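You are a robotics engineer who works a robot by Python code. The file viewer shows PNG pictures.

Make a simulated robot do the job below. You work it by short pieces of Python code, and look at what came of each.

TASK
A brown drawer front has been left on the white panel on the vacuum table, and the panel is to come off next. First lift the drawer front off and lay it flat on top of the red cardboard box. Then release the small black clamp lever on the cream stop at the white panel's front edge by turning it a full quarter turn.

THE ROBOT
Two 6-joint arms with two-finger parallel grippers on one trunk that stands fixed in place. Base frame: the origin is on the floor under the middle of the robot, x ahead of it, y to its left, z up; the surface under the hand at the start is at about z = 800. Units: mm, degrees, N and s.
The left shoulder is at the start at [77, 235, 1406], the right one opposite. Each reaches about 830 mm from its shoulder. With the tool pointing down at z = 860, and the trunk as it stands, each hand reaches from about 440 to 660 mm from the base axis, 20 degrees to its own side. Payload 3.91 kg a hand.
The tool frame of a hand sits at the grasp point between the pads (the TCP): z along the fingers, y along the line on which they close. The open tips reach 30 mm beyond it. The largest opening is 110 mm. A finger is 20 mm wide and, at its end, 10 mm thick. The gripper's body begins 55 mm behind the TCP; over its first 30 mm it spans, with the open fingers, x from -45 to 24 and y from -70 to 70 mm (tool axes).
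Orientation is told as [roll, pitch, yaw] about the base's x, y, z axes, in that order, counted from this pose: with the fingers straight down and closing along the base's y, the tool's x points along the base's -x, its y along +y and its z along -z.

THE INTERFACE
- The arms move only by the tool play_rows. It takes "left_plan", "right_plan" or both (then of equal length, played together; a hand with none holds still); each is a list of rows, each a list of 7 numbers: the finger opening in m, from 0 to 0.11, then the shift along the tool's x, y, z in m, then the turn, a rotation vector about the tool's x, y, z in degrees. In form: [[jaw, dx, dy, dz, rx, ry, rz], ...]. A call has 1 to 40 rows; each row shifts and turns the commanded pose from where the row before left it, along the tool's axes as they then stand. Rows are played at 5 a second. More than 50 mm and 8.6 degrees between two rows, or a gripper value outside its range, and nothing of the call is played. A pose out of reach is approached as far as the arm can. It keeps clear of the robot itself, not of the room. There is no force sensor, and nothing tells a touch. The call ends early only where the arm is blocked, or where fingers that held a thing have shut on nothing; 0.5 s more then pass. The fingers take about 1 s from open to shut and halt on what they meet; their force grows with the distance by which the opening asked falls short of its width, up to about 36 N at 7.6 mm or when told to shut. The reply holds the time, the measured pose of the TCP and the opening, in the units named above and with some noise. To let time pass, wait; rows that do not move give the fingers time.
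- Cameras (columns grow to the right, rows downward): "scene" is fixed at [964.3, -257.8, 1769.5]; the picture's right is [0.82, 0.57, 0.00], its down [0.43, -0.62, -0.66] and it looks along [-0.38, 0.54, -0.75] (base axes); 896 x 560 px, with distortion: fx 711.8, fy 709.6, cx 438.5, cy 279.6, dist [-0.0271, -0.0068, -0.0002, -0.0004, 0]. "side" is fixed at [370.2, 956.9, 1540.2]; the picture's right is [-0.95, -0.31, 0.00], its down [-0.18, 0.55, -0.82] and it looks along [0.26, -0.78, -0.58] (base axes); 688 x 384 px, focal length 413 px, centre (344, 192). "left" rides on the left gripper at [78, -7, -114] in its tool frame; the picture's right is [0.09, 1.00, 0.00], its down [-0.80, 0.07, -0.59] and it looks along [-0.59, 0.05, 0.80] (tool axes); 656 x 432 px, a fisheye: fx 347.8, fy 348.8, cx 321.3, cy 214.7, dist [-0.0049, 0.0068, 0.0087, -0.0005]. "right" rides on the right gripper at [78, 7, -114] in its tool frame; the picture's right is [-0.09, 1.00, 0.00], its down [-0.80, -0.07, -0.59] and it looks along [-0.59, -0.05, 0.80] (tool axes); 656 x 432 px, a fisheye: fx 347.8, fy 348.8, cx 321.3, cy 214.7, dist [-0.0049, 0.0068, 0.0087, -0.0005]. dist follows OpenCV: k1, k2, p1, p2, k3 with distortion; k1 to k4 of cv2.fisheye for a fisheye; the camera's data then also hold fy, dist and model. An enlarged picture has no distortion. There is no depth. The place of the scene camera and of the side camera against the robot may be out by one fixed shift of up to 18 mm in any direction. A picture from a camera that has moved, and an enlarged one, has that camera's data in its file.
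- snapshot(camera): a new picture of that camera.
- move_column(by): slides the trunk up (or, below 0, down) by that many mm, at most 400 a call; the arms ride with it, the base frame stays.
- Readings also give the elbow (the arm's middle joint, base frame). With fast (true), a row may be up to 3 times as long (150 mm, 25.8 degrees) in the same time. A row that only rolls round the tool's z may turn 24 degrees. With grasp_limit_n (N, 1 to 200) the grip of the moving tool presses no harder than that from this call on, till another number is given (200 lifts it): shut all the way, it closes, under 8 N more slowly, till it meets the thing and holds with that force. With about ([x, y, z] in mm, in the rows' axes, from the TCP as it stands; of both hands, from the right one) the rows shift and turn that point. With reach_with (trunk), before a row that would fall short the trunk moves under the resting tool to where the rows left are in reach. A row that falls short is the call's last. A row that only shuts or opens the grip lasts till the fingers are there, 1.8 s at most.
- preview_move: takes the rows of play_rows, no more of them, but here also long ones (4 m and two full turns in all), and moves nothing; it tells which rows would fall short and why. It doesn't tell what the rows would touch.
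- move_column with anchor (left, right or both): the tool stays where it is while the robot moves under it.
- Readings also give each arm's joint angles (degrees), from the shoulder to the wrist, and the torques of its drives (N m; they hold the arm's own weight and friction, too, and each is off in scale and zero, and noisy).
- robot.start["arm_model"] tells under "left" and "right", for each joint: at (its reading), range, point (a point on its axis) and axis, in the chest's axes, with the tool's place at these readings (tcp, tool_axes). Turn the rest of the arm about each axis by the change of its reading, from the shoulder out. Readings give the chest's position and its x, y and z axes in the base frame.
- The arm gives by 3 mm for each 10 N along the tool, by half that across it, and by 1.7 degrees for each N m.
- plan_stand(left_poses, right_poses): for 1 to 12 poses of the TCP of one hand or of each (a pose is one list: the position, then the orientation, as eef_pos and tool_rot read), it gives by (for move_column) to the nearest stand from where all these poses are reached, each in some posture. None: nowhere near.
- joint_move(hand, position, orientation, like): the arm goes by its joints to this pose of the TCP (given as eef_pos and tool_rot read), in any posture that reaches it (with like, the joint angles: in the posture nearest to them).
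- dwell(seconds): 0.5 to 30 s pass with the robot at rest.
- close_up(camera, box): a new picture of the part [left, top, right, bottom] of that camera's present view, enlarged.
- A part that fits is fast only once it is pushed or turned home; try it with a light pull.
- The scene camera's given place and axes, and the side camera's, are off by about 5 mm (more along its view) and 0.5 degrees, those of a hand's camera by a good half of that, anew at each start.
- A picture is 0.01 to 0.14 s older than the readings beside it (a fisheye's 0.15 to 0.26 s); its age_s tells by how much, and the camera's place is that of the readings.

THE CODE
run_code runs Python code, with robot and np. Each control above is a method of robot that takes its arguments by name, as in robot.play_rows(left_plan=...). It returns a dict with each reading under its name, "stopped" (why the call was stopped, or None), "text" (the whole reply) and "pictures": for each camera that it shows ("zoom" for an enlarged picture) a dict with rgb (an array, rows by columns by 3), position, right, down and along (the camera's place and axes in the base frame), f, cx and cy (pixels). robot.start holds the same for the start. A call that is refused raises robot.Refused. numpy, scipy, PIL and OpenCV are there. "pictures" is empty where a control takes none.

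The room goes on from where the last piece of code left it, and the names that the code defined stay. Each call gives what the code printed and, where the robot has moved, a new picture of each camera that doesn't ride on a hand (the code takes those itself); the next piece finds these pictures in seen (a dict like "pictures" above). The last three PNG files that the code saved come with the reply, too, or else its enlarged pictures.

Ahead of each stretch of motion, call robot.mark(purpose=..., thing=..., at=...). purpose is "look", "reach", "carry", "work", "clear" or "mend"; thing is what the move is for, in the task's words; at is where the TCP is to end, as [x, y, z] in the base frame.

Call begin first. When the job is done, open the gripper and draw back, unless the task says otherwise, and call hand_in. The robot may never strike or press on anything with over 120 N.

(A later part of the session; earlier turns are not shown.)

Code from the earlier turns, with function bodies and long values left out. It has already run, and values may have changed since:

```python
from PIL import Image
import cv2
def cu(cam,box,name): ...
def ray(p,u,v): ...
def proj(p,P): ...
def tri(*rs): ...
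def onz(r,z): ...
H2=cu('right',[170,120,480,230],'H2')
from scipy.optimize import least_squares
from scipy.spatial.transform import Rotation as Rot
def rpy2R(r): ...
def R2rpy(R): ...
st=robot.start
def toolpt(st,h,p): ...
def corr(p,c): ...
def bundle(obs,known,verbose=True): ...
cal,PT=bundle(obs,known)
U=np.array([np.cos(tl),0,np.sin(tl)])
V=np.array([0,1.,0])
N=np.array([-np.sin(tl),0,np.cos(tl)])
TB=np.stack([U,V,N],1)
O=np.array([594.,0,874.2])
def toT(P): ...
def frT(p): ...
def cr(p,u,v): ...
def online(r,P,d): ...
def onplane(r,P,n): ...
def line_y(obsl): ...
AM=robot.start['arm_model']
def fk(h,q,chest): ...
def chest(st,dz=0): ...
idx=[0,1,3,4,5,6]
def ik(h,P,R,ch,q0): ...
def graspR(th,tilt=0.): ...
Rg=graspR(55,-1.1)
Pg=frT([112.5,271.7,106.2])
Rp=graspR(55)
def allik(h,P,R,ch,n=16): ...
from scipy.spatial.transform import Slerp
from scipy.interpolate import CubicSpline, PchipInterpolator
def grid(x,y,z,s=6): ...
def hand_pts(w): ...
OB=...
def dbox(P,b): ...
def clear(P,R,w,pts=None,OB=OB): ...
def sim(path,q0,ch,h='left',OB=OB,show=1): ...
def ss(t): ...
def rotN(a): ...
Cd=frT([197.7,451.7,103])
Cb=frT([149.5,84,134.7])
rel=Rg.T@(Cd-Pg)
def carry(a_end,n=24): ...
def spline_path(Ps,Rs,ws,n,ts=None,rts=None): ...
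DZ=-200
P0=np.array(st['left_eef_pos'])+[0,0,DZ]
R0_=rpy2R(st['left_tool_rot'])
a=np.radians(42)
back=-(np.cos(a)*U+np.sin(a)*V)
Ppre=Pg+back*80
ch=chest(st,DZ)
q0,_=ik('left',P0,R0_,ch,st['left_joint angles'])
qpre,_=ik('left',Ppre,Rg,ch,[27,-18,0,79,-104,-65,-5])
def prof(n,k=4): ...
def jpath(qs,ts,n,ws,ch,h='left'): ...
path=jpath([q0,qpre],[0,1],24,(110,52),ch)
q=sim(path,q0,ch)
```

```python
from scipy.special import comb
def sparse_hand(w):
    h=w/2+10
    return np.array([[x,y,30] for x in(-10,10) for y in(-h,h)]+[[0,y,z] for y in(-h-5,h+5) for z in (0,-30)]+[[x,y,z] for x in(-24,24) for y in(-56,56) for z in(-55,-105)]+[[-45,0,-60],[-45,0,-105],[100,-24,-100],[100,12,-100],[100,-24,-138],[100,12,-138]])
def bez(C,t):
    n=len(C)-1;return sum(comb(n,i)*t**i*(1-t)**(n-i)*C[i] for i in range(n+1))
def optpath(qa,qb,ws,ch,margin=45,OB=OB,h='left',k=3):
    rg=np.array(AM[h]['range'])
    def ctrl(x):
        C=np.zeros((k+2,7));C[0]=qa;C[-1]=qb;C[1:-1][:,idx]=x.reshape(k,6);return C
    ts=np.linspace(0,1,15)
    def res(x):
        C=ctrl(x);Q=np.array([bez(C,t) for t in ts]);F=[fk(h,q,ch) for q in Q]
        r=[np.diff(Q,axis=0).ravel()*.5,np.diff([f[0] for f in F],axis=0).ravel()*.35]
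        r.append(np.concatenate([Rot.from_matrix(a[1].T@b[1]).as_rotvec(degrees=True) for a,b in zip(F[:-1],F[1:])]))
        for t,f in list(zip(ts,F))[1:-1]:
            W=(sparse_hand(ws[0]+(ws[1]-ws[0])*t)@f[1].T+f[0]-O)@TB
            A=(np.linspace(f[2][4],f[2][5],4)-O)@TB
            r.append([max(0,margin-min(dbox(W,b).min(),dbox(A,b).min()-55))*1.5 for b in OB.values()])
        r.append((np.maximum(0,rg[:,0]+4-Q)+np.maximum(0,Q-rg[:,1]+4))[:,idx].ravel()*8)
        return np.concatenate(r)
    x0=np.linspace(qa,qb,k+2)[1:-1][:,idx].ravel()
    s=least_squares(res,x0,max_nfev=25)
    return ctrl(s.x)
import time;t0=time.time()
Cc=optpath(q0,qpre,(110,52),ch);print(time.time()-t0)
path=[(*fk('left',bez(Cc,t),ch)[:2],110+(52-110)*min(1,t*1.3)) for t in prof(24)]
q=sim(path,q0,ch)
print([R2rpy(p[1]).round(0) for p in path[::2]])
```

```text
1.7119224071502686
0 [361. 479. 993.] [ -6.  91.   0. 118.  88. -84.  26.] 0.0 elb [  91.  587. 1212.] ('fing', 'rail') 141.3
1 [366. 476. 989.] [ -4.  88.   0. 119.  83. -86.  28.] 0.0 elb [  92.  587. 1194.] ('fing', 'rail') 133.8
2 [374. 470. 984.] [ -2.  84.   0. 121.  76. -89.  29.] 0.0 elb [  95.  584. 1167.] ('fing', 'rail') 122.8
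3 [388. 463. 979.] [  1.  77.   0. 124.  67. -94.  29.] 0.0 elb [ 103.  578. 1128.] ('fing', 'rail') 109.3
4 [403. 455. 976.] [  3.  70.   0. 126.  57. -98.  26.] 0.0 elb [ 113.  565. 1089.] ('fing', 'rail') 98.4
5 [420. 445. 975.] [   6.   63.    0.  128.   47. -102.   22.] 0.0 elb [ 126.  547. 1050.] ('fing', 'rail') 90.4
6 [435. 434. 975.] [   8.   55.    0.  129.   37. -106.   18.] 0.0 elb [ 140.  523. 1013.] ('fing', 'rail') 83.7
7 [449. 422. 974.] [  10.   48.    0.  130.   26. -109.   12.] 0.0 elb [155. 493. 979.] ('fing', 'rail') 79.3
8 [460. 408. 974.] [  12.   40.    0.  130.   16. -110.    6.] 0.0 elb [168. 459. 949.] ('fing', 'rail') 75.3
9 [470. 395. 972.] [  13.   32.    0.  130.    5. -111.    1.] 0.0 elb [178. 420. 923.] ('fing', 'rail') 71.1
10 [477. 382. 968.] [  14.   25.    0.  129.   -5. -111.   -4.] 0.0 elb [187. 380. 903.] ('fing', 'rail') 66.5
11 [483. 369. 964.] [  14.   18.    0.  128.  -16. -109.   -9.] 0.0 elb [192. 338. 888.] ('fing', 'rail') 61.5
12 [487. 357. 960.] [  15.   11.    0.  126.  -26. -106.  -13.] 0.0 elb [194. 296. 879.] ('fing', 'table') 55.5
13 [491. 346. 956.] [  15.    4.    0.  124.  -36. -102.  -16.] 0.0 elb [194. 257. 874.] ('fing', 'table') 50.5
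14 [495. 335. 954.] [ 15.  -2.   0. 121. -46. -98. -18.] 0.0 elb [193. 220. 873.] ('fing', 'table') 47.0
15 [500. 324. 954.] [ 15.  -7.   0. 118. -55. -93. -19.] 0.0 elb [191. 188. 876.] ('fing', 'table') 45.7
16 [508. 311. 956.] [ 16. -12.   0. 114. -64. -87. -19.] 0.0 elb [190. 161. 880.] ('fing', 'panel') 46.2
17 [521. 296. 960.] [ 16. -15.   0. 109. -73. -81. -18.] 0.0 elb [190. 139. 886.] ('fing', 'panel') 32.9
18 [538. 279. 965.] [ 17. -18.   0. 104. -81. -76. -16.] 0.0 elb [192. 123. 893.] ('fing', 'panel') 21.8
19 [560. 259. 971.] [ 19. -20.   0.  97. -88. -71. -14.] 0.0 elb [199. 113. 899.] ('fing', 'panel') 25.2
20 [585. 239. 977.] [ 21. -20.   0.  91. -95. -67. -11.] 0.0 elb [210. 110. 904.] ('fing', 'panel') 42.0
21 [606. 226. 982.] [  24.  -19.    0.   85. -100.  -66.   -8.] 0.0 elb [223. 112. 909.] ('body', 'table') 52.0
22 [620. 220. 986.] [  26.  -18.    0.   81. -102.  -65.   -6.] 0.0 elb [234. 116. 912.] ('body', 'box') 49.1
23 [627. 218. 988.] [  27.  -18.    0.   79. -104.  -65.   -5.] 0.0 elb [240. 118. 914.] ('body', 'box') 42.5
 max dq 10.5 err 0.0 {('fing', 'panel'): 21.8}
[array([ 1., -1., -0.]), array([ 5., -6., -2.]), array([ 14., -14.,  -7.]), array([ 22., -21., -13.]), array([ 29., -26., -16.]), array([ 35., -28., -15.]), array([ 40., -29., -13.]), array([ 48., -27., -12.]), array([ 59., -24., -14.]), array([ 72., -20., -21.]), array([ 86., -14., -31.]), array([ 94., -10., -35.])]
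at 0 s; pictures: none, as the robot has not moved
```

```python
OB2=dict(OB);OB2['corner']=((-25,100),(286,400),(0,95))
Cc=optpath(q0,qpre,(110,52),ch,margin=55,OB={k:v for k,v in OB2.items() if k!='box'})
path=[(*fk('left',bez(Cc,t),ch)[:2],110+(52-110)*min(1,t*1.3)) for t in prof(24)]
q=sim(path,q0,ch,show=2)
Hub=frT([-58,574,40])
def leverpose(phi,roll0=-55,lean=12,r=48,tipd=20):
    # phi: lever angle up from -v ; table axes
    z=np.array([0,0,-1.]);y=np.array([1.,0,0]);x=np.cross(y,z)
    Rt=np.stack([x,y,z],1)
    Rt=Rot.from_euler('y',-lean,degrees=True).as_matrix()@Rt
    Rt=Rot.from_euler('x',-roll0,degrees=True).as_matrix()@Rt
    g=np.array([-5,-r,0.])-Rt[:,2]*tipd
    M=Rot.from_euler('x',-phi,degrees=True).as_matrix()
    return Hub+TB@M@g,TB@M@Rt
for flip in (1,-1):
    F=np.diag([flip,flip,1.])
    P,R=leverpose(0);print(R@F)
    for qq in allik('left',P,R@F,ch,10):
        sim([(leverpose(f)[0],leverpose(f)[1]@F,10) for f in range(0,91,10)],qq,ch,show=3)
```

```text
0 [364. 478. 996.] [ -5.  91.   0. 117.  88. -85.  25.] 0.0 elb [  92.  587. 1210.] ('fing', 'rail') 142.8
2 [383. 459. 997.] [  2.  82.   0. 119.  81. -92.  26.] 0.0 elb [ 107.  583. 1160.] ('fing', 'rail') 135.0
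4 [408. 426. 992.] [   9.   69.    0.  125.   67. -101.   25.] 0.0 elb [ 134.  563. 1088.] ('fing', 'rail') 119.9
6 [428. 391. 988.] [  12.   57.    0.  131.   51. -107.   22.] 0.0 elb [ 157.  526. 1023.] ('fing', 'rail') 107.2
8 [446. 355. 992.] [  14.   44.    0.  136.   35. -110.   15.] 0.0 elb [176. 475. 967.] ('fing', 'panel') 94.2
10 [ 466.  323. 1002.] [  16.   30.    0.  138.   18. -112.    4.] 0.0 elb [196. 409. 922.] ('fing', 'panel') 79.1
12 [ 491.  294. 1013.] [  19.   17.    0.  137.    2. -110.   -8.] 0.0 elb [218. 333. 896.] ('fing', 'panel') 65.9
14 [ 522.  267. 1021.] [  23.    4.    0.  132.  -14. -106.  -21.] 0.0 elb [239. 253. 892.] ('fing', 'panel') 52.4
16 [ 557.  241. 1022.] [  27.   -7.    0.  122.  -32. -100.  -30.] 0.0 elb [255. 181. 904.] ('fing', 'panel') 53.7
18 [ 587.  222. 1019.] [ 30. -16.   0. 109. -53. -90. -33.] 0.0 elb [260. 129. 921.] ('fing', 'panel') 63.4
20 [ 611.  219. 1011.] [ 30. -19.   0.  93. -79. -77. -23.] 0.0 elb [255. 107. 927.] ('body', 'box') 51.1
22 [624. 219. 995.] [ 28. -18.   0.  81. -99. -67.  -9.] 0.0 elb [243. 115. 917.] ('body', 'box') 41.4
23 [627. 218. 988.] [  27.  -18.    0.   79. -104.  -65.   -5.] 0.0 elb [240. 118. 914.] ('body', 'box') 42.5
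 max dq 13.9 err 0.0 {}
[[-0.15  0.94  0.31]
 [ 0.57 -0.17  0.8 ]
 [ 0.81  0.3  -0.51]]
0 [519. 510. 912.] [ 14.  27.   0. 101. -28. -93. -96.] 0.0 elb [190. 391. 910.] ('fing', 'stop') 12.9
3 [513. 524. 942.] [ 15.  50.   0. 104.  25. -96. -82.] 0.0 elb [178. 503. 998.] ('fing', 'stop') 10.3
6 [510. 552. 961.] [ 13.  68.   0.  88.  72. -79. -88.] 0.0 elb [ 151.  558. 1083.] ('fing', 'stop') 10.2
9 [509. 585. 964.] [  23.   66.    0.   55.  100.  -90. -113.] 0.0 elb [ 190.  550. 1088.] ('fing', 'stop') 10.2
 max dq 18.1 err 0.0 {('fing', 'table'): 25.2, ('fing', 'stop'): 9.7, ('body', 'panel'): 18.8}
0 [519. 510. 912.] [ 14.  27.   0. 101. 152.  93.  84.] 0.0 elb [189. 391. 910.] ('fing', 'stop') 12.9
3 [513. 524. 942.] [ 18.  31.   0. 104. 164. 102.  88.] 78.7 elb [210. 408. 928.] ('fing', 'stop') 10.3
6 [510. 552. 961.] [ 22.  29.   0. 102. 164. 107.  92.] 185.3 elb [230. 400. 932.] ('fing', 'stop') 10.2
9 [509. 585. 964.] [-26.  83.   0.  84. 164. -36. 172.] 194.4 elb [  34.  582. 1168.] ('fing', 'stop') 10.2
 max dq 140.6 err 256.6 {('fing', 'table'): 25.2, ('fing', 'stop'): 9.7, ('body', 'panel'): 18.8}
[[ 0.15 -0.94  0.31]
 [-0.57  0.17  0.8 ]
 [-0.81 -0.3  -0.51]]
0 [519. 510. 912.] [ 14.  27.   0. 101. -28. -93.  84.] 0.0 elb [189. 391. 910.] ('fing', 'stop') 12.9
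3 [513. 524. 942.] [ 15.  50.   0. 104.  25. -96.  98.] 0.0 elb [178. 503. 998.] ('fing', 'stop') 10.3
6 [510. 552. 961.] [ 13.  68.   0.  88.  72. -79.  92.] 0.0 elb [ 151.  558. 1083.] ('fing', 'stop') 10.2
9 [509. 585. 964.] [ 23.  66.   0.  55. 100. -90.  67.] 0.0 elb [ 190.  550. 1088.] ('fing', 'stop') 10.2
 max dq 18.1 err 0.0 {('fing', 'table'): 25.2, ('fing', 'stop'): 9.7, ('body', 'panel'): 18.8, ('cam', 'table'): 26.5, ('cam', 'rail'): 26.9}
0 [519. 510. 912.] [ 14.  27.   0. 101. 152.  93. -96.] 0.0 elb [189. 391. 910.] ('fing', 'stop') 12.9
3 [513. 524. 942.] [ 18.  31.   0. 104. 164. 102. -92.] 78.7 elb [210. 408. 928.] ('fing', 'stop') 10.3
6 [510. 552. 961.] [ 22.  29.   0. 102. 164. 107. -88.] 185.3 elb [230. 400. 932.] ('fing', 'stop') 10.2
9 [509. 585. 964.] [ 23.  66.   0.  55. 100. -90.  67.] 0.0 elb [ 190.  550. 1088.] ('fing', 'stop') 10.2
 max dq 195.1 err 256.7 {('fing', 'table'): 25.2, ('fing', 'stop'): 9.7, ('body', 'panel'): 18.8, ('cam', 'table'): 26.5, ('cam', 'rail'): 26.9}
at 0 s; pictures: none, as the robot has not moved
```

```python
robot.mark(purpose='reach',thing='brown drawer front',at=[float(a) for a in Pg])
st=robot.move_column(by=DZ);print(st['text'])
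def pose(st,h='left'): return np.array(st[h+'_eef_pos']),rpy2R(st[h+'_tool_rot'])
def rows_of(P,R,path):
    rows=[]
    for p,r,w in path:
        rows.append([float(w)/1000]+[float(a) for a in R.T@(p-P)/1000]+[float(a) for a in Rot.from_matrix(R.T@r).as_rotvec(degrees=True)]);P,R=p,r
    a=np.array(rows);print('rows',len(a),'max step',np.linalg.norm(a[:,1:4],axis=1).max().round(4),np.linalg.norm(a[:,4:],axis=1).max().round(2))
    return rows
path=[(p,Rot.from_matrix(r).as_matrix(),w) for p,r,w in path]
rows=rows_of(*pose(st),path)
print(np.linalg.norm(np.array(rows)[:,4:],axis=1))
print(robot.preview_move(left_plan=rows)['text'])
```

```text
t: 3.0
left_eef_pos: [357.6, 481.2, 995.3]
left_tool_rot: [-0.2, 0.1, -0.1]
left_width: 109.9
left_joint angles: [-9.7, 96.8, 0.0, 117.4, 91.9, -78.4, 25.3]
left_joint torques: [6.12, 13.36, -0.52, 0.5, -0.13, -0.07, -0.09]
left_elbow: [90.7, 584.0, 1242.5]
right_eef_pos: [641.6, -234.3, 917.0]
right_tool_rot: [-0.1, 0.1, 0.0]
right_width: 109.9
right_joint angles: [49.0, 11.5, 0.0, 68.0, 13.8, -115.8, 8.3]
right_joint torques: [16.07, 3.07, -1.03, 5.22, 0.05, -0.17, 0.0]
right_elbow: [368.4, -272.3, 998.0]
trunk travel left (down, up): [-701.0, 239.0]
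chest position: [4.6, 1.3, 1207.1]
chest axes: [[1.0, 0.0, -0.0036], [0.0, 1.0, -0.0016], [0.0036, 0.0016, 1.0]]
rows 24 max step 0.0219 12.43
[ 1.12  2.08  3.24  4.65  4.99  5.2   5.27  5.19  4.96  4.56  4.01  3.36  2.72  2.35  2.61  3.5   4.79  6.36  8.17 10.23 12.43 10.76  7.82  4.11]
left hand would fall short: row 19, 20, 21, 22, 23, 24 (row 19: the arm would meet the robot's body; short by 9.0 mm and 4.0 degrees; the last pose is in reach with the trunk moved by -200.0 mm; with reach_with the robot looks for a place from which the rows are in reach)
at 3 s; pictures: scene, side
```

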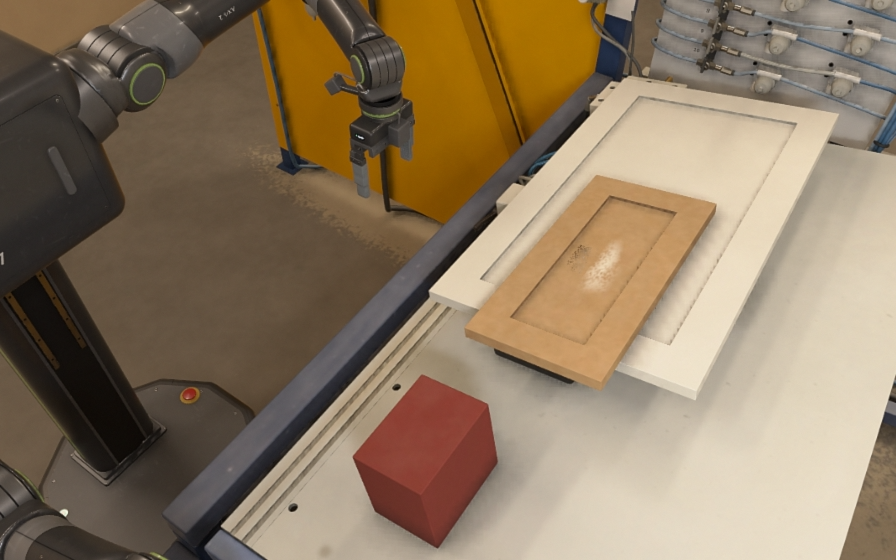

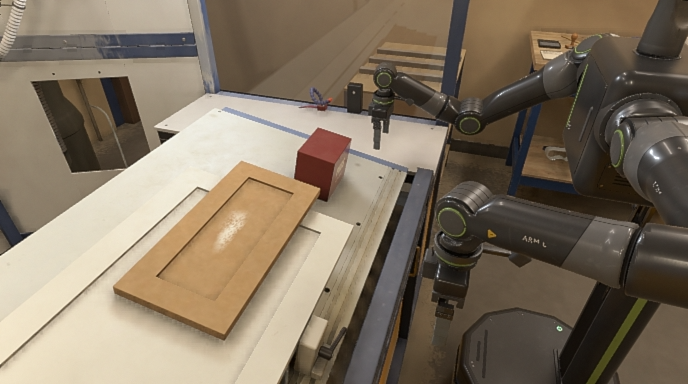

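```python
import re
ch=chest(st);qs0=np.array(st['left_joint angles']);print(fk('left',qs0,ch)[0]-pose(st)[0])
def prev(path):
    P,R=pose(st);rows=[]
    for p,r,w in path:
        r=Rot.from_matrix(r).as_matrix()
        rows.append([float(w)/1000]+[float(a) for a in R.T@(p-P)/1000]+[float(a) for a in Rot.from_matrix(R.T@r).as_rotvec(degrees=True)]);P,R=p,r
    return robot.preview_move(left_plan=rows)['text']
for j1 in (5,12,20,28,36,45,55):
    qa=np.array([j1,6,0,95,-60,-70,0.])
    Q=list(np.linspace(qs0,qa,12)[1:])+[qa-[0,i,0,0,0,0,0] for i in range(1,29)]
    t=prev([(*fk('left',q,ch)[:2],60) for q in Q])
    m=re.search(r'\(row (\d+): ([^;]*;[^;]*)',t)
    print(j1,(Q[int(m.group(1))-1],m.group(2)) if m else t)
```

```text
[-3.83 -2.95  3.66]
5 (array([  5., -12.,   0.,  95., -60., -70.,   0.]), "the arm would meet the robot's body; short by 3.0 mm and 0.0 degrees")
12 (array([ 12., -12.,   0.,  95., -60., -70.,   0.]), "the arm would meet the robot's body; short by 8.0 mm and 1.0 degrees")
20 (array([ 20., -12.,   0.,  95., -60., -70.,   0.]), "the arm would meet the robot's body; short by 11.0 mm and 1.0 degrees")
28 (array([ 28., -14.,   0.,  95., -60., -70.,   0.]), "the arm would meet the robot's body; short by 7.0 mm and 1.0 degrees")
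36 (array([ 36., -16.,   0.,  95., -60., -70.,   0.]), "the arm would meet the robot's body; short by 3.0 mm and 0.0 degrees")
45 (array([ 45., -19.,   0.,  95., -60., -70.,   0.]), "the arm would meet the robot's body; short by 9.0 mm and 1.0 degrees")
55 (array([ 55., -21.,   0.,  95., -60., -70.,   0.]), "the arm would meet the robot's body; short by 10.0 mm and 1.0 degrees")
at 3 s; pictures: scene, side
```

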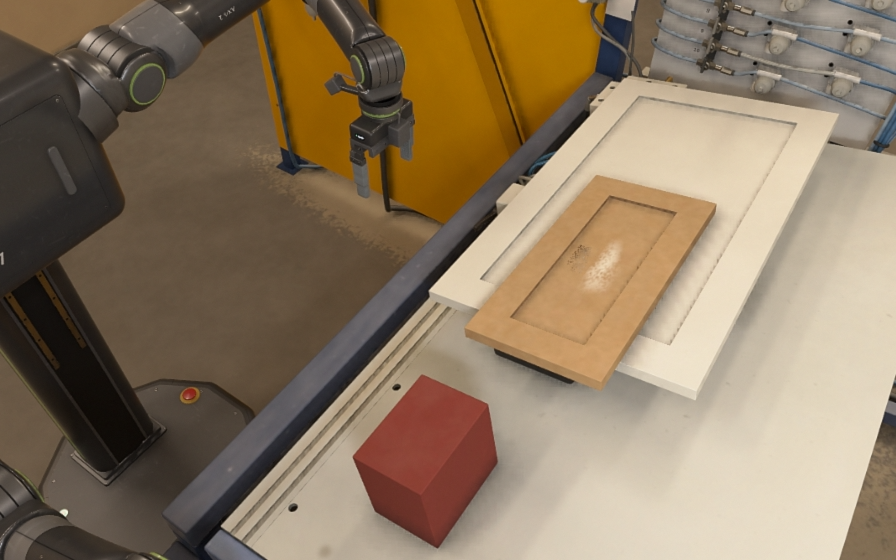

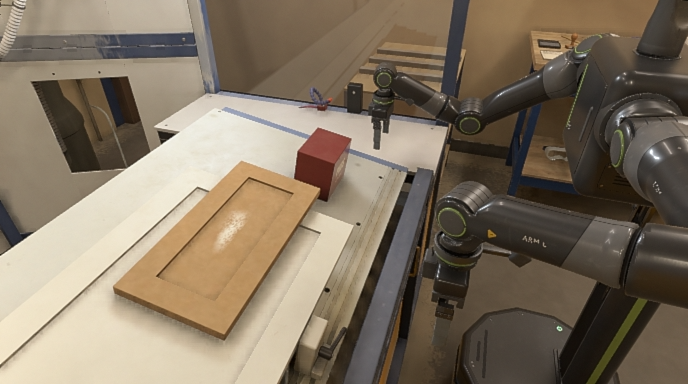

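```python
def j2min(j1): return np.interp(j1,[20,28,36,45],[-10.3,-12.5,-15,-17.3])
def optpath(qa,qb,ws,ch,margin=45,OB=OB,h='left',k=4,m=21):
    rg=np.array(AM[h]['range'])
    def ctrl(x):
        C=np.zeros((k+2,7));C[0]=qa;C[-1]=qb;C[1:-1][:,idx]=x.reshape(k,6);return C
    ts=np.linspace(0,1,m)
    def cl(f,t):
        W=(sparse_hand(ws[0]+(ws[1]-ws[0])*min(1,1.3*t))@f[1].T+f[0]-O)@TB
        A=(np.linspace(f[2][4],f[2][5],4)-O)@TB
        return np.array([min(dbox(W,b).min(),dbox(A,b).min()-55) for b in OB.values()])
    fa,fb=fk(h,qa,ch),fk(h,qb,ch);ca,cb=cl(fa,0),cl(fb,1)
    def res(x):
        C=ctrl(x);Q=np.array([bez(C,t) for t in ts]);F=[fk(h,q,ch) for q in Q]
        r=[np.diff(Q,axis=0).ravel()*.5,np.diff([f[0] for f in F],axis=0).ravel()*.35,np.diff([f[0] for f in F],2,axis=0).ravel()*.5]
        r.append(np.concatenate([Rot.from_matrix(a[1].T@b[1]).as_rotvec(degrees=True) for a,b in zip(F[:-1],F[1:])]))
        for t,f in list(zip(ts,F))[1:-1]:
            mg=np.minimum(margin,np.minimum(ca+.25*np.linalg.norm(f[0]-fa[0]),cb+.25*np.linalg.norm(f[0]-fb[0])))
            r.append(np.maximum(0,mg-cl(f,t))*1.5)
        r.append((np.maximum(0,rg[:,0]+5-Q)+np.maximum(0,Q-rg[:,1]+5))[:,idx].ravel()*8)
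        r.append(np.maximum(0,j2min(Q[:,0])+2-Q[:,1])*10)
        return np.concatenate(r)
    x0=np.linspace(qa,qb,k+2)[1:-1][:,idx].ravel()
    return ctrl(least_squares(res,x0,max_nfev=60).x)
def retime(C,ch,ws,Pa,Ra,Pb,Rb,vt=28,vr=6,vq=10,h='left'):
    ts=np.linspace(0,1,101);Q=np.array([bez(C,t) for t in ts]);F=[fk(h,q,ch) for q in Q]
    d=[((np.linalg.norm(b[0]-a[0])/vt)**4+(np.degrees(Rot.from_matrix(a[1].T@b[1]).magnitude())/vr)**4+(np.abs(q).max()/vq)**4)**.25 for a,b,q in zip(F[:-1],F[1:],np.diff(Q,axis=0))]
    s=np.r_[0,np.cumsum(d)];n=int(np.ceil(s[-1]))+3;out=[]
    ea,eb=Pa-F[0][0],Pb-F[-1][0];ra,rb=Rot.from_matrix(Ra@F[0][1].T).as_rotvec(),Rot.from_matrix(Rb@F[-1][1].T).as_rotvec()
    for f in prof(n):
        t=np.interp(f*s[-1],s,ts);p,r=fk(h,bez(C,t),ch)[:2]
        out.append((p+ea*(1-f)+eb*f,(Rot.from_rotvec(ra*(1-f)+rb*f)*Rot.from_matrix(r)).as_matrix(),ws[0]+(ws[1]-ws[0])*min(1,1.3*t)))
    return out
ch=chest(st);ch=(ch[0]+[3.8,2.9,-3.6],ch[1])
Ppre=frT([58,263,106.2]);Rpre=graspR(40,-1.1)
qpre,e=ik('left',Ppre,Rpre,ch,qpre);print(qpre,e)
Cc=optpath(qs0,qpre,(110,52),ch,margin=50)
path=retime(Cc,ch,(110,52),*pose(st),Ppre,Rpre)
q=sim(path,qs0,ch,show=2)
fin=[(Ppre+(Pg-Ppre)*t,graspR(40+15*t,-1.1),52) for t in prof(7)]
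q=sim(fin,q,ch)
rows=rows_of(*pose(st),path)
print(prev(path+fin))
```

```text
[ 18.88 -10.67   0.    91.9  -90.07 -45.27 -13.58] 6.357131485129819e-13
0 [359. 480. 994.] [-10.  97.   0. 118.  91. -78.  25.] 0.0 elb [  92.  585. 1242.] ('fing', 'rail') 143.6
2 [366. 476. 988.] [-12.  97.   0. 121.  85. -73.  25.] 0.0 elb [  90.  585. 1246.] ('fing', 'rail') 135.1
4 [379. 471. 987.] [-14.  98.   0. 126.  74. -66.  26.] 0.0 elb [  89.  584. 1252.] ('fing', 'rail') 124.6
6 [395. 470. 992.] [-16.  98.   0. 129.  63. -63.  27.] 0.0 elb [  88.  584. 1251.] ('fing', 'rail') 117.9
8 [410. 469. 995.] [-16.  96.   0. 130.  52. -60.  24.] 0.0 elb [  83.  586. 1237.] ('fing', 'stop') 104.6
10 [423. 464. 992.] [-17.  91.   0. 131.  41. -58.  18.] 0.0 elb [  73.  587. 1205.] ('fing', 'stop') 97.4
12 [433. 453. 985.] [-17.  83.   0. 132.  31. -56.   9.] 0.0 elb [  59.  584. 1160.] ('fing', 'rail') 89.0
14 [441. 438. 976.] [-17.  73.   0. 132.  22. -53.  -3.] 0.0 elb [  43.  571. 1105.] ('fing', 'rail') 77.8
16 [451. 421. 970.] [-17.  62.   0. 132.  13. -49. -16.] 0.0 elb [  30.  544. 1043.] ('fing', 'rail') 69.3
18 [464. 403. 966.] [-15.  49.   0. 130.   4. -45. -29.] 0.0 elb [ 24. 500. 979.] ('fing', 'rail') 64.9
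20 [484. 384. 964.] [-12.  34.   0. 128.  -7. -42. -41.] 0.0 elb [ 33. 434. 918.] ('fing', 'panel') 56.0
22 [514. 360. 963.] [ -6.  19.   0. 123. -20. -38. -49.] 0.0 elb [ 63. 353. 873.] ('fing', 'panel') 32.1
24 [549. 332. 961.] [  0.   7.   0. 117. -35. -37. -49.] 0.0 elb [105. 277. 856.] ('fing', 'panel') 12.9
26 [584. 302. 964.] [  7.  -2.   0. 109. -51. -38. -44.] 0.0 elb [145. 222. 859.] ('fing', 'panel') 10.9
28 [612. 278. 971.] [ 13.  -8.   0. 101. -68. -41. -32.] 0.0 elb [179. 185. 870.] ('fing', 'panel') 15.0
30 [627. 266. 983.] [ 17. -10.   0.  95. -84. -44. -19.] 0.0 elb [202. 169. 880.] ('fing', 'panel') 15.9
32 [632. 263. 989.] [ 19. -11.   0.  92. -90. -45. -14.] 0.0 elb [210. 166. 883.] ('fing', 'panel') 17.1
 max dq 8.9 err 0.0 {('fing', 'panel'): 10.9}
0 [636. 264. 990.] [ 20. -10.   0.  91. -91. -47. -13.] 0.0 elb [217. 167. 886.] ('fing', 'panel') 16.1
1 [644. 265. 991.] [ 22. -10.   0.  88. -91. -50. -12.] 0.0 elb [230. 168. 891.] ('fing', 'panel') 14.1
2 [654. 267. 993.] [ 25.  -9.   0.  84. -92. -54. -10.] 0.0 elb [245. 169. 898.] ('fing', 'panel') 11.9
3 [663. 268. 995.] [ 28.  -9.   0.  80. -93. -58.  -8.] 0.0 elb [261. 171. 906.] ('fing', 'panel') 9.7
4 [673. 270. 997.] [ 31.  -8.   0.  76. -93. -61.  -7.] 0.0 elb [277. 172. 915.] ('fing', 'panel') 7.6
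5 [681. 271. 998.] [ 34.  -8.   0.  72. -93. -65.  -5.] 0.0 elb [291. 173. 924.] ('fing', 'panel') 5.9
6 [685. 272. 999.] [ 35.  -7.   0.  70. -93. -66.  -4.] 0.0 elb [298. 174. 929.] ('fing', 'panel') 5.0
 max dq 4.1 err 0.0 {('fing', 'panel'): 5.0, ('fing', 'pod'): 23.6, ('body', 'box'): 10.0}
rows 33 max step 0.0233 5.69
every row is in reach
at 3 s; pictures: scene, side
```

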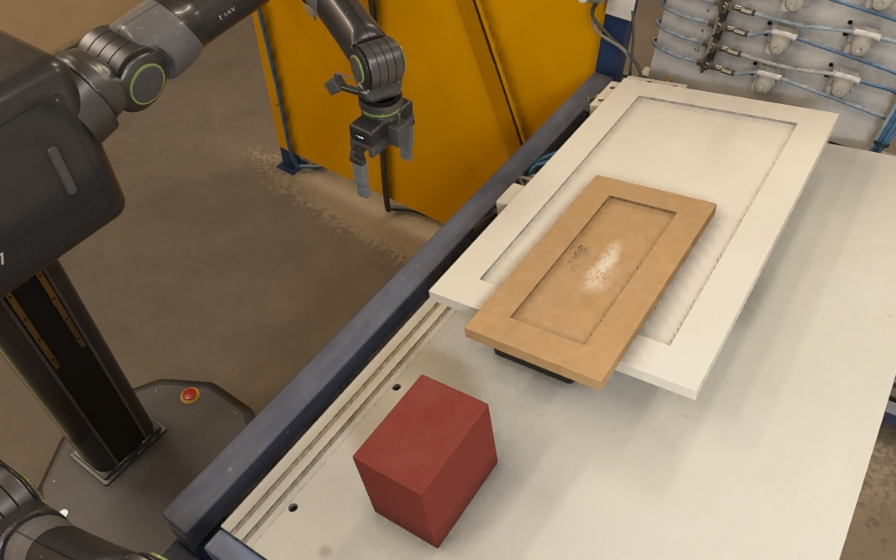

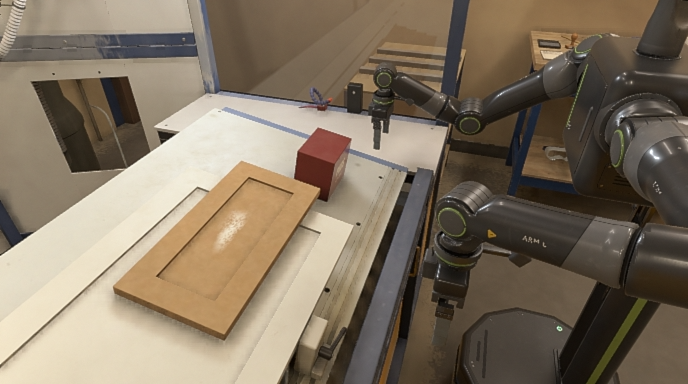

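```python
OB['panel']=((-5,395),(306.5,1110),(-100,95))
Ppre=frT([55,262,106.2]);Rpre=graspR(34,-1.1)
qpre,e=ik('left',Ppre,Rpre,ch,qpre);print(qpre,e)
OB2=dict(OB);OB2['corner']=((-10,10),(300,400),(-100,100))
Cc=optpath(qs0,qpre,(110,52),ch,margin=55,OB=OB2,m=29)
path=retime(Cc,ch,(110,52),*pose(st),Ppre,Rpre,vt=34,vr=7,vq=11)
q=sim(path,qs0,ch,show=2)
print([R2rpy(p[1]).round(0) for p in path[::3]])
fin=[(Ppre+(Pg-Ppre)*t,graspR(34+21*t,-1.1),52) for t in prof(7)]
q=sim(fin,q,ch,show=3)
rows=rows_of(*pose(st),path)
print(prev(path+fin))
print(prev(path[::2]+fin[::2]+carry(-90,16)))
```

```text
[ 16.15  -9.51   0.    95.33 -85.39 -38.47 -16.82] 1.1663685399398984e-12
0 [358. 485. 988.] [-11.  96.   0. 117.  91. -77.  25.] 0.0 elb [  90.  586. 1239.] ('fing', 'rail') 139.5
2 [369. 503. 960.] [-16.  94.   0. 115.  84. -69.  23.] 0.0 elb [  81.  587. 1228.] ('fing', 'rail') 108.6
4 [405. 520. 947.] [-17.  91.   0. 112.  76. -57.  27.] 0.0 elb [  73.  587. 1206.] ('fing', 'rail') 81.0
6 [441. 507. 946.] [-14.  83.   0. 113.  66. -51.  32.] 0.0 elb [  68.  585. 1163.] ('fing', 'rail') 68.2
8 [457. 461. 936.] [-11.  71.   0. 119.  49. -52.  35.] 0.0 elb [  61.  568. 1091.] ('fing', 'rail') 56.2
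10 [461. 421. 934.] [ -9.  58.   0. 126.  31. -60.  33.] 0.0 elb [  58.  533. 1018.] ('fing', 'rail') 54.4
12 [464. 405. 943.] [ -7.  45.   0. 131.  13. -70.  27.] 0.0 elb [ 65. 483. 955.] ('fing', 'rail') 56.9
14 [463. 405. 953.] [ -3.  32.   0. 133.  -4. -81.  18.] 0.0 elb [ 85. 424. 907.] ('fing', 'rail') 61.9
16 [460. 402. 955.] [  3.  20.   0. 132. -21. -92.   9.] 0.0 elb [120. 358. 877.] ('fing', 'rail') 61.2
18 [464. 381. 951.] [  10.    9.    0.  127.  -36. -102.   -2.] 0.0 elb [168. 289. 867.] ('fing', 'rail') 55.4
20 [483. 337. 956.] [  20.   -1.    0.  119.  -50. -110.  -12.] 0.0 elb [221. 223. 880.] ('fing', 'rail') 56.2
22 [515. 289. 976.] [  28.   -9.    0.  109.  -61. -112.  -20.] 0.0 elb [262. 172. 906.] ('fing', 'panel') 42.2
24 [ 554.  255. 1002.] [  35.  -13.    0.   99.  -69. -107.  -25.] 0.0 elb [285. 139. 930.] ('fing', 'panel') 42.5
26 [ 592.  245. 1020.] [ 36. -15.   0.  93. -75. -96. -27.] 0.0 elb [290. 129. 937.] ('fing', 'panel') 46.8
28 [ 620.  249. 1023.] [ 34. -14.   0.  90. -79. -82. -25.] 0.0 elb [280. 133. 928.] ('fing', 'panel') 38.1
30 [ 636.  256. 1017.] [ 29. -13.   0.  91. -82. -66. -23.] 0.0 elb [258. 145. 911.] ('fing', 'panel') 26.0
32 [ 638.  262. 1003.] [ 22. -11.   0.  93. -84. -50. -20.] 0.0 elb [227. 161. 891.] ('fing', 'panel') 19.3
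34 [631. 262. 991.] [ 17. -10.   0.  95. -85. -41. -17.] 0.0 elb [202. 172. 879.] ('fing', 'panel') 19.5
35 [629. 262. 989.] [ 16. -10.   0.  95. -85. -38. -17.] 0.0 elb [196. 174. 877.] ('fing', 'panel') 19.9
 max dq 9.3 err 0.0 {('fing', 'panel'): 19.0}
[array([ 0., -1., -0.]), array([  1., -13.,   2.]), array([ -4., -31.,   8.]), array([ -1., -45.,   2.]), array([ 21., -52., -11.]), array([ 38., -49., -11.]), array([ 42., -37.,  -0.]), array([ 44., -21.,   2.]), array([ 54., -12.,  -8.]), array([ 70., -11., -22.]), array([ 85., -11., -37.]), array([ 96.,  -8., -52.])]
0 [633. 263. 989.] [ 17. -10.   0.  94. -87. -41. -16.] 0.0 elb [203. 174. 879.] ('fing', 'panel') 18.7
3 [662. 268. 995.] [ 27.  -9.   0.  82. -92. -55.  -9.] 0.0 elb [254. 172. 902.] ('fing', 'panel') 10.7
6 [685. 272. 999.] [ 35.  -7.   0.  70. -93. -66.  -4.] 0.0 elb [298. 174. 929.] ('fing', 'panel') 5.0
 max dq 5.1 err 0.0 {('fing', 'panel'): 5.0, ('fing', 'pod'): 23.6, ('body', 'box'): 10.0}
rows 36 max step 0.0311 6.65
Traceback (most recent call last):
  File "code20", line 13, in <module>
    print(prev(path+fin))
          ~~~~^^^^^^^^^^
  File "code18", line 9, in prev
    return robot.preview_move(left_plan=rows)['text']
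           ~~~~~~~~~~~~~~~~~~^^^^^^^^^^^^^^^^
Refused: the rows must be a list of 1 to 40 entries
at 3 s; pictures: none, as the robot has not moved
```

```python
def cpath(Ps,Rs,ws,n,k=4):
    Ps=np.array(Ps,float);r0=Rot.from_matrix(Rs[0]);rv=np.array([(Rot.from_matrix(r)*r0.inv()).as_rotvec() for r in Rs])
    return [(bez(Ps,t),(Rot.from_rotvec(bez(rv,t))*r0).as_matrix(),ws[0]+(ws[1]-ws[0])*min(1,1.3*t)) for t in prof(n,k)]
Ps,Rs_=pose(st)
for c1,c2,r1,r2 in (([440,360,1000],[500,225,1000],[10,-40,0],[65,-30,-55]),([440,360,1000],[500,225,1000],[5,-45,0],[60,-25,-60]),):
    path=cpath([Ps,c1,c2,Ppre],[Rs_,rpy2R(r1),rpy2R(r2),Rpre],(110,52),25)
    q=sim(path,qs0,ch,show=2);rows=rows_of(*pose(st),path)
    print(prev(path+fin))
```

```text
0 [360. 477. 995.] [ -9.  96.   0. 118.  91. -78.  27.] 0.0 elb [  92.  586. 1239.] ('fing', 'rail') 144.3
2 [374. 456. 996.] [ -5.  91.   0. 124.  82. -80.  33.] 0.0 elb [  94.  587. 1210.] ('fing', 'rail') 136.0
4 [396. 423. 997.] [  3.  77.   0. 131.  66. -92.  39.] 0.0 elb [ 113.  577. 1124.] ('fing', 'rail') 126.5
6 [417. 391. 998.] [  10.   58.    0.  137.   48. -108.   33.] 0.0 elb [ 151.  533. 1028.] ('fing', 'rail') 116.0
8 [438. 360. 998.] [  13.   41.    0.  140.   25. -115.   17.] 5.0 elb [177. 463. 952.] ('fing', 'rail') 108.2
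10 [459. 331. 998.] [  15.   20.    0.  140.   -4. -115.   -9.] 0.9 elb [196. 351. 891.] ('fing', 'panel') 87.6
12 [481. 306. 998.] [  14.    4.    0.  137.  -23. -101.  -28.] 0.0 elb [188. 255. 869.] ('fing', 'panel') 67.0
14 [505. 285. 997.] [ 11.  -8.   0. 132. -34. -83. -39.] 0.0 elb [170. 185. 867.] ('fing', 'panel') 52.2
16 [530. 269. 996.] [ 10. -15.   0. 126. -43. -67. -44.] 0.0 elb [157. 147. 873.] ('fing', 'panel') 40.2
18 [558. 259. 994.] [ 10. -16.   0. 118. -52. -53. -43.] 0.0 elb [156. 136. 875.] ('fing', 'panel') 34.7
20 [587. 256. 992.] [ 11. -15.   0. 109. -64. -44. -35.] 0.0 elb [167. 146. 875.] ('fing', 'panel') 32.5
22 [616. 259. 990.] [ 14. -11.   0. 100. -78. -39. -23.] 0.0 elb [186. 165. 876.] ('fing', 'panel') 24.9
24 [629. 262. 989.] [ 16. -10.   0.  95. -85. -38. -17.] 0.0 elb [196. 174. 877.] ('fing', 'panel') 19.9
 max dq 14.9 err 7.0 {('fing', 'panel'): 19.9}
rows 25 max step 0.0198 5.46
left hand would fall short: row 9, 10, 11 (row 9: joint 5 at its end (1 is at the shoulder); short by 10.0 mm and 2.0 degrees; another posture of the arm reaches the last pose; with reach_with the robot looks for a place from which the rows are in reach)
0 [360. 477. 995.] [-10.  97.   0. 118.  91. -77.  26.] 0.0 elb [  92.  585. 1244.] ('fing', 'rail') 144.4
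2 [374. 456. 996.] [ -8.  95.   0. 123.  84. -74.  33.] 0.0 elb [  92.  586. 1230.] ('fing', 'rail') 137.0
4 [396. 423. 997.] [ -0.  81.   0. 131.  68. -84.  38.] 0.0 elb [ 103.  583. 1150.] ('fing', 'rail') 128.6
6 [417. 391. 998.] [  7.  63.   0. 137.  51. -99.  34.] 0.0 elb [ 134.  549. 1051.] ('fing', 'rail') 118.1
8 [438. 360. 998.] [  12.   44.    0.  140.   31. -111.   19.] 0.0 elb [170. 478. 964.] ('fing', 'panel') 108.0
10 [459. 331. 998.] [  14.   26.    0.  140.    7. -113.   -4.] 0.0 elb [190. 384. 903.] ('fing', 'panel') 87.3
12 [481. 306. 998.] [  14.    9.    0.  138.  -14. -104.  -26.] 0.0 elb [189. 289. 873.] ('fing', 'panel') 69.1
14 [505. 285. 997.] [ 12.  -4.   0. 134. -27. -88. -40.] 0.0 elb [175. 213. 866.] ('fing', 'panel') 54.5
16 [530. 269. 996.] [ 10. -11.   0. 128. -36. -71. -47.] 0.0 elb [163. 165. 870.] ('fing', 'panel') 42.2
18 [558. 259. 994.] [ 10. -15.   0. 120. -46. -56. -48.] 0.0 elb [159. 146. 873.] ('fing', 'panel') 35.6
20 [587. 256. 992.] [ 12. -14.   0. 110. -59. -45. -40.] 0.0 elb [168. 149. 874.] ('fing', 'panel') 33.0
22 [616. 259. 990.] [ 14. -11.   0. 100. -77. -39. -25.] 0.0 elb [185. 165. 875.] ('fing', 'panel') 25.1
24 [629. 262. 989.] [ 16. -10.   0.  95. -85. -38. -17.] 0.0 elb [196. 174. 877.] ('fing', 'panel') 19.9
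 max dq 12.0 err 0.0 {('fing', 'panel'): 19.9}
rows 25 max step 0.0198 5.73
left hand would fall short: row 18, 19, 20, 21, 22, 23, 24, 25, 26, 27, 28, 29, 30, 31, 32 (row 18: the arm would meet the robot's body; short by 14.0 mm and 5.0 degrees; another posture of the arm reaches the last pose; with reach_with the robot looks for a place from which the rows are in reach)
at 3 s; pictures: scene, side
```

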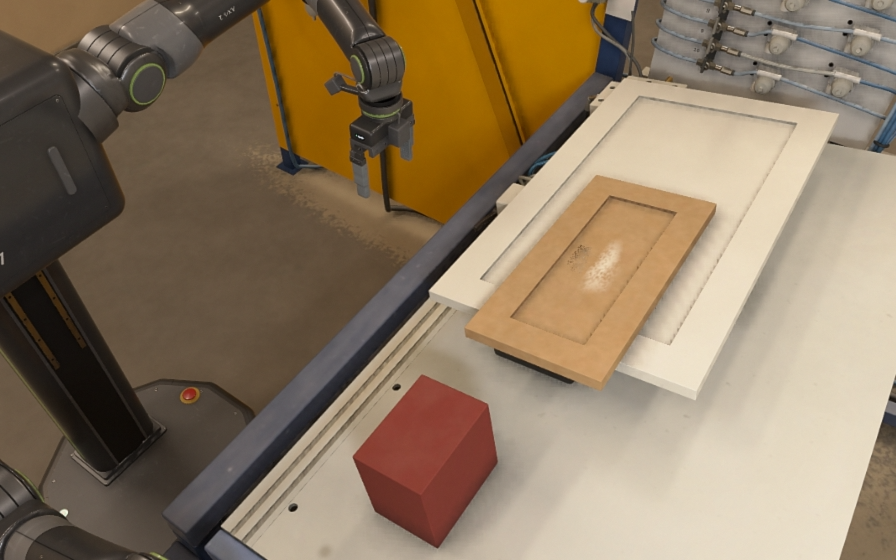

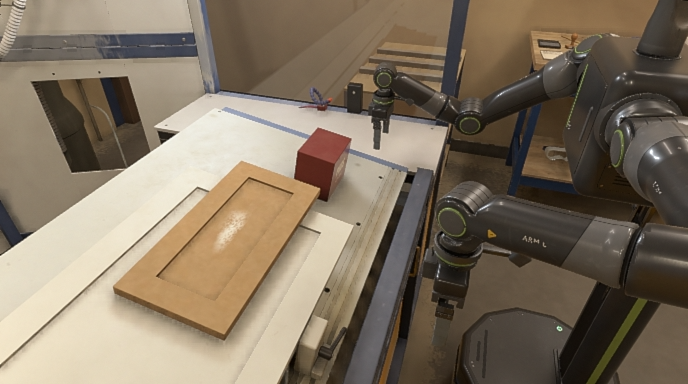

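```python
path=cpath([Ps,[440,380,1000],[510,228,1005],Ppre],[Rs_,rpy2R([5,-50,0]),rpy2R([60,-25,-80]),Rpre],(110,52),25)
q=sim(path,qs0,ch,show=2);rows=rows_of(*pose(st),path)
print(prev(path+fin))
def carry(a_end,n=24,h0=65,h1=30):
    Re=rotN(a_end)@Rp;Pe=Cb-Re@rel
    return cpath([Pg+N*h0,Pg+N*h0+.25*(Pe-Pg)+V*15,Pe+N*(h0-28),Pe+N*h1],[Rp,rotN(a_end*.4)@Rp,rotN(a_end*.9)@Rp,Re],(0,0),n)+[(Pe,Re,0)]
q=sim(fin+carry(-90,20),q,ch,show=2)
print(prev(path[::2]+fin[::2]+carry(-90,20)))
```

```text
0 [360. 478. 995.] [-11.  98.   0. 118.  92. -76.  26.] 0.0 elb [  92.  584. 1249.] ('fing', 'rail') 144.4
2 [374. 460. 996.] [-13. 101.   0. 123.  86. -66.  33.] 0.0 elb [  94.  582. 1266.] ('fing', 'rail') 137.3
4 [396. 430. 997.] [ -5.  88.   0. 131.  69. -73.  39.] 0.0 elb [  92.  587. 1191.] ('fing', 'rail') 129.4
6 [418. 399. 999.] [  2.  71.   0. 136.  53. -86.  35.] 0.0 elb [ 110.  568. 1092.] ('fing', 'rail') 119.2
8 [440. 369. 999.] [  7.  53.   0. 139.  36. -97.  21.] 0.0 elb [ 138.  517. 1000.] ('fing', 'panel') 102.0
10 [ 462.  341. 1000.] [  10.   36.    0.  140.   19. -101.    2.] 0.0 elb [161. 441. 929.] ('fing', 'panel') 81.6
12 [ 485.  315. 1000.] [ 11.  21.   0. 139.   2. -97. -19.] 0.0 elb [171. 357. 886.] ('fing', 'panel') 64.4
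14 [509. 292. 999.] [ 11.   7.   0. 135. -11. -87. -37.] 0.0 elb [169. 280. 866.] ('fing', 'panel') 50.0
16 [535. 274. 998.] [ 10.  -2.   0. 130. -22. -73. -49.] 0.0 elb [164. 220. 862.] ('fing', 'panel') 37.3
18 [561. 262. 996.] [ 10.  -9.   0. 122. -33. -58. -54.] 0.0 elb [161. 182. 866.] ('fing', 'panel') 35.0
20 [590. 257. 993.] [ 11. -11.   0. 113. -49. -45. -47.] 0.0 elb [167. 167. 870.] ('fing', 'panel') 33.3
22 [617. 259. 990.] [ 14. -10.   0. 101. -73. -38. -28.] 0.0 elb [184. 169. 874.] ('fing', 'panel') 25.3
24 [629. 262. 989.] [ 16. -10.   0.  95. -85. -38. -17.] 0.0 elb [196. 174. 877.] ('fing', 'panel') 19.9
 max dq 12.4 err 0.0 {('fing', 'panel'): 19.9}
rows 25 max step 0.0188 6.31
every row is in reach
0 [633. 263. 989.] [ 17. -10.   0.  94. -87. -41. -16.] 0.0 elb [203. 174. 879.] ('fing', 'panel') 18.7
2 [652. 266. 993.] [ 23.  -9.   0.  87. -90. -50. -11.] 0.0 elb [236. 172. 893.] ('fing', 'panel') 13.4
4 [672. 269. 997.] [ 30.  -8.   0.  77. -92. -60.  -7.] 0.0 elb [273. 173. 913.] ('fing', 'panel') 8.1
6 [685. 272. 999.] [ 35.  -7.   0.  70. -93. -66.  -4.] 0.0 elb [298. 174. 929.] ('fing', 'panel') 5.0
8 [ 668.  270. 1063.] [ 33.  -8.   0.  86. -87. -61. -20.] 0.0 elb [287. 170. 922.] ('body', 'box') 36.1
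10 [ 653.  262. 1062.] [ 26.  -9.   0.  96. -79. -48. -29.] 0.0 elb [252. 174. 900.] ('body', 'box') 52.0
12 [ 633.  249. 1059.] [ 19.  -8.   0. 106. -61. -36. -43.] 0.0 elb [213. 182. 882.] ('body', 'panel') 63.3
14 [ 612.  234. 1054.] [ 13.  -6.   0. 113. -35. -28. -64.] 0.0 elb [181. 199. 869.] ('body', 'panel') 65.5
16 [ 590.  216. 1049.] [  9.  -2.   0. 118.  -5. -25. -88.] 0.0 elb [156. 222. 861.] ('body', 'panel') 73.0
18 [ 569.  200. 1044.] [   6.    2.    0.  120.   22.  -27. -108.] 0.0 elb [139. 248. 858.] ('fing', 'box') 79.3
20 [ 552.  185. 1039.] [   4.    6.    0.  121.   43.  -29. -123.] 0.0 elb [129. 271. 858.] ('cam', 'panel') 79.8
22 [ 540.  175. 1034.] [   3.    9.    0.  121.   57.  -32. -132.] 0.0 elb [125. 290. 860.] ('cam', 'panel') 74.6
24 [ 534.  170. 1031.] [   4.   11.    0.  120.   65.  -34. -138.] 0.0 elb [126. 303. 862.] ('cam', 'panel') 69.1
26 [ 534.  169. 1030.] [   4.   12.    0.  119.   67.  -35. -139.] 0.0 elb [127. 308. 863.] ('cam', 'panel') 66.4
27 [ 539.  169. 1001.] [   2.   10.    0.  115.   75.  -34. -150.] 0.0 elb [119. 299. 861.] ('cam', 'panel') 50.8
 max dq 15.4 err 0.0 {('fing', 'panel'): 5.0, ('fing', 'pod'): 23.6, ('body', 'box'): 10.0}
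every row is in reach
at 3 s; pictures: scene, side
```

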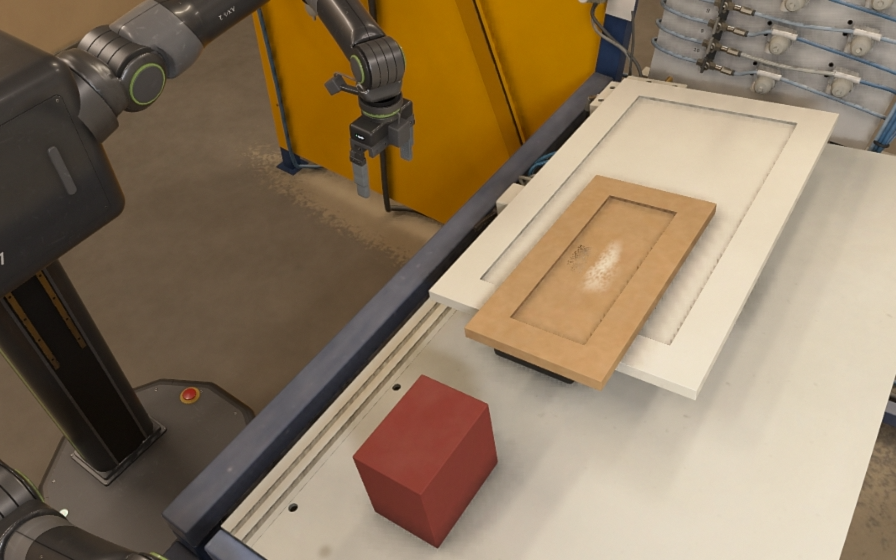

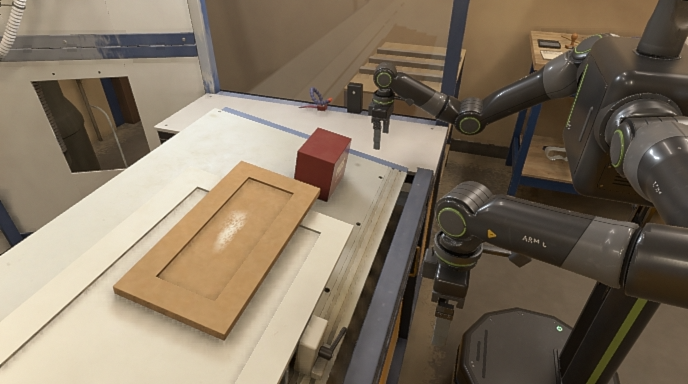

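```python
robot.mark(purpose='reach',thing='brown drawer front',at=[float(a) for a in Pg])
st=robot.play_rows(left_plan=rows);print(st['text'])
cmd=(path[-1][0],path[-1][1])
print(toT(pose(st)[0]),R2rpy(Rpre))
def snap(cam):
    p=robot.snapshot(camera=cam)['pictures'][cam];p['cam']=cam;return p
def zoom(cam,box):
    p=robot.close_up(camera=cam,box=box)['pictures']['zoom'];p['cam']=cam;return p
def overlay(p,name,segs=(),pts=(),s=2):
    q=corr(p,cal);im=cv2.resize(p['rgb'],None,fx=s,fy=s,interpolation=cv2.INTER_CUBIC)
    for a,b in segs:
        X=np.linspace(a,b,20);X=X[(X-q['position'])@q['along']>5]
        if len(X)>1: cv2.polylines(im,[(proj(q,X)*s).round().astype(np.int32)],False,(0,255,0),1)
    for P in pts:
        cv2.circle(im,tuple(int(round(a)) for a in proj(q,P)[0]*s),3,(0,255,255),1)
    Image.fromarray(im).save(name+'.png')
def slab(c,th,n=N):
    c=[np.array(a) for a in c];d=[a-n*th for a in c]
    return [(c[i],c[(i+1)%4]) for i in range(4)]+[(d[i],d[(i+1)%4]) for i in range(4)]+list(zip(c,d))
dr=[PT[k] for k in ('near-right(-x,-y)','far-right','far-left','near-left')]
pn=[frT(p) for p in ([-4.3,306.5,95],[394,306.5,95],[394,1100,95],[-4.3,1100,95])]
bx=[PT[k] for k in ('t -x+y','t +x+y','t +x-y','t -x-y')]
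L1=snap('left');overlay(L1,'L1',slab(dr,19)+slab(pn,18)+slab(bx,125))
S1=zoom('scene',[350,260,560,400]);overlay(S1,'S1',pts=[toolpt(st,'left',[x,y,30]) for x in (-10,10) for y in (-26,36)],s=1.5)
```

```text
t: 9.0
left_eef_pos: [626.3, 261.2, 989.7]
left_tool_rot: [98.1, -6.7, -56.9]
left_width: 52.8
left_joint angles: [15.6, -9.4, 0.0, 96.4, -84.8, -38.0, -17.4]
left_joint torques: [10.84, -0.76, -0.31, 7.46, -0.51, 0.48, -0.21]
left_elbow: [189.7, 173.1, 879.0]
right_eef_pos: [641.2, -235.3, 917.0]
right_tool_rot: [-0.1, 0.1, 0.0]
right_width: 109.9
right_joint angles: [48.9, 11.4, 0.0, 68.4, 13.7, -115.9, 8.3]
right_joint torques: [17.13, 3.37, -1.07, 5.82, 0.06, -0.24, 0.01]
right_elbow: [369.0, -266.4, 998.6]
left joints allow a turn about the tool's z of: [150.0, -190.0]
trunk travel left (down, up): [-701.0, 239.0]
chest position: [5.0, 0.1, 1205.0]
chest axes: [[1.0, 0.0, -0.0045], [0.0, 1.0, 0.0004], [0.0045, -0.0004, 1.0]]
[ 52.81 261.2  107.68] [ 98.13  -6.75 -56.58]
at 9 s; pictures: scene, side, L1.png, S1.png
```

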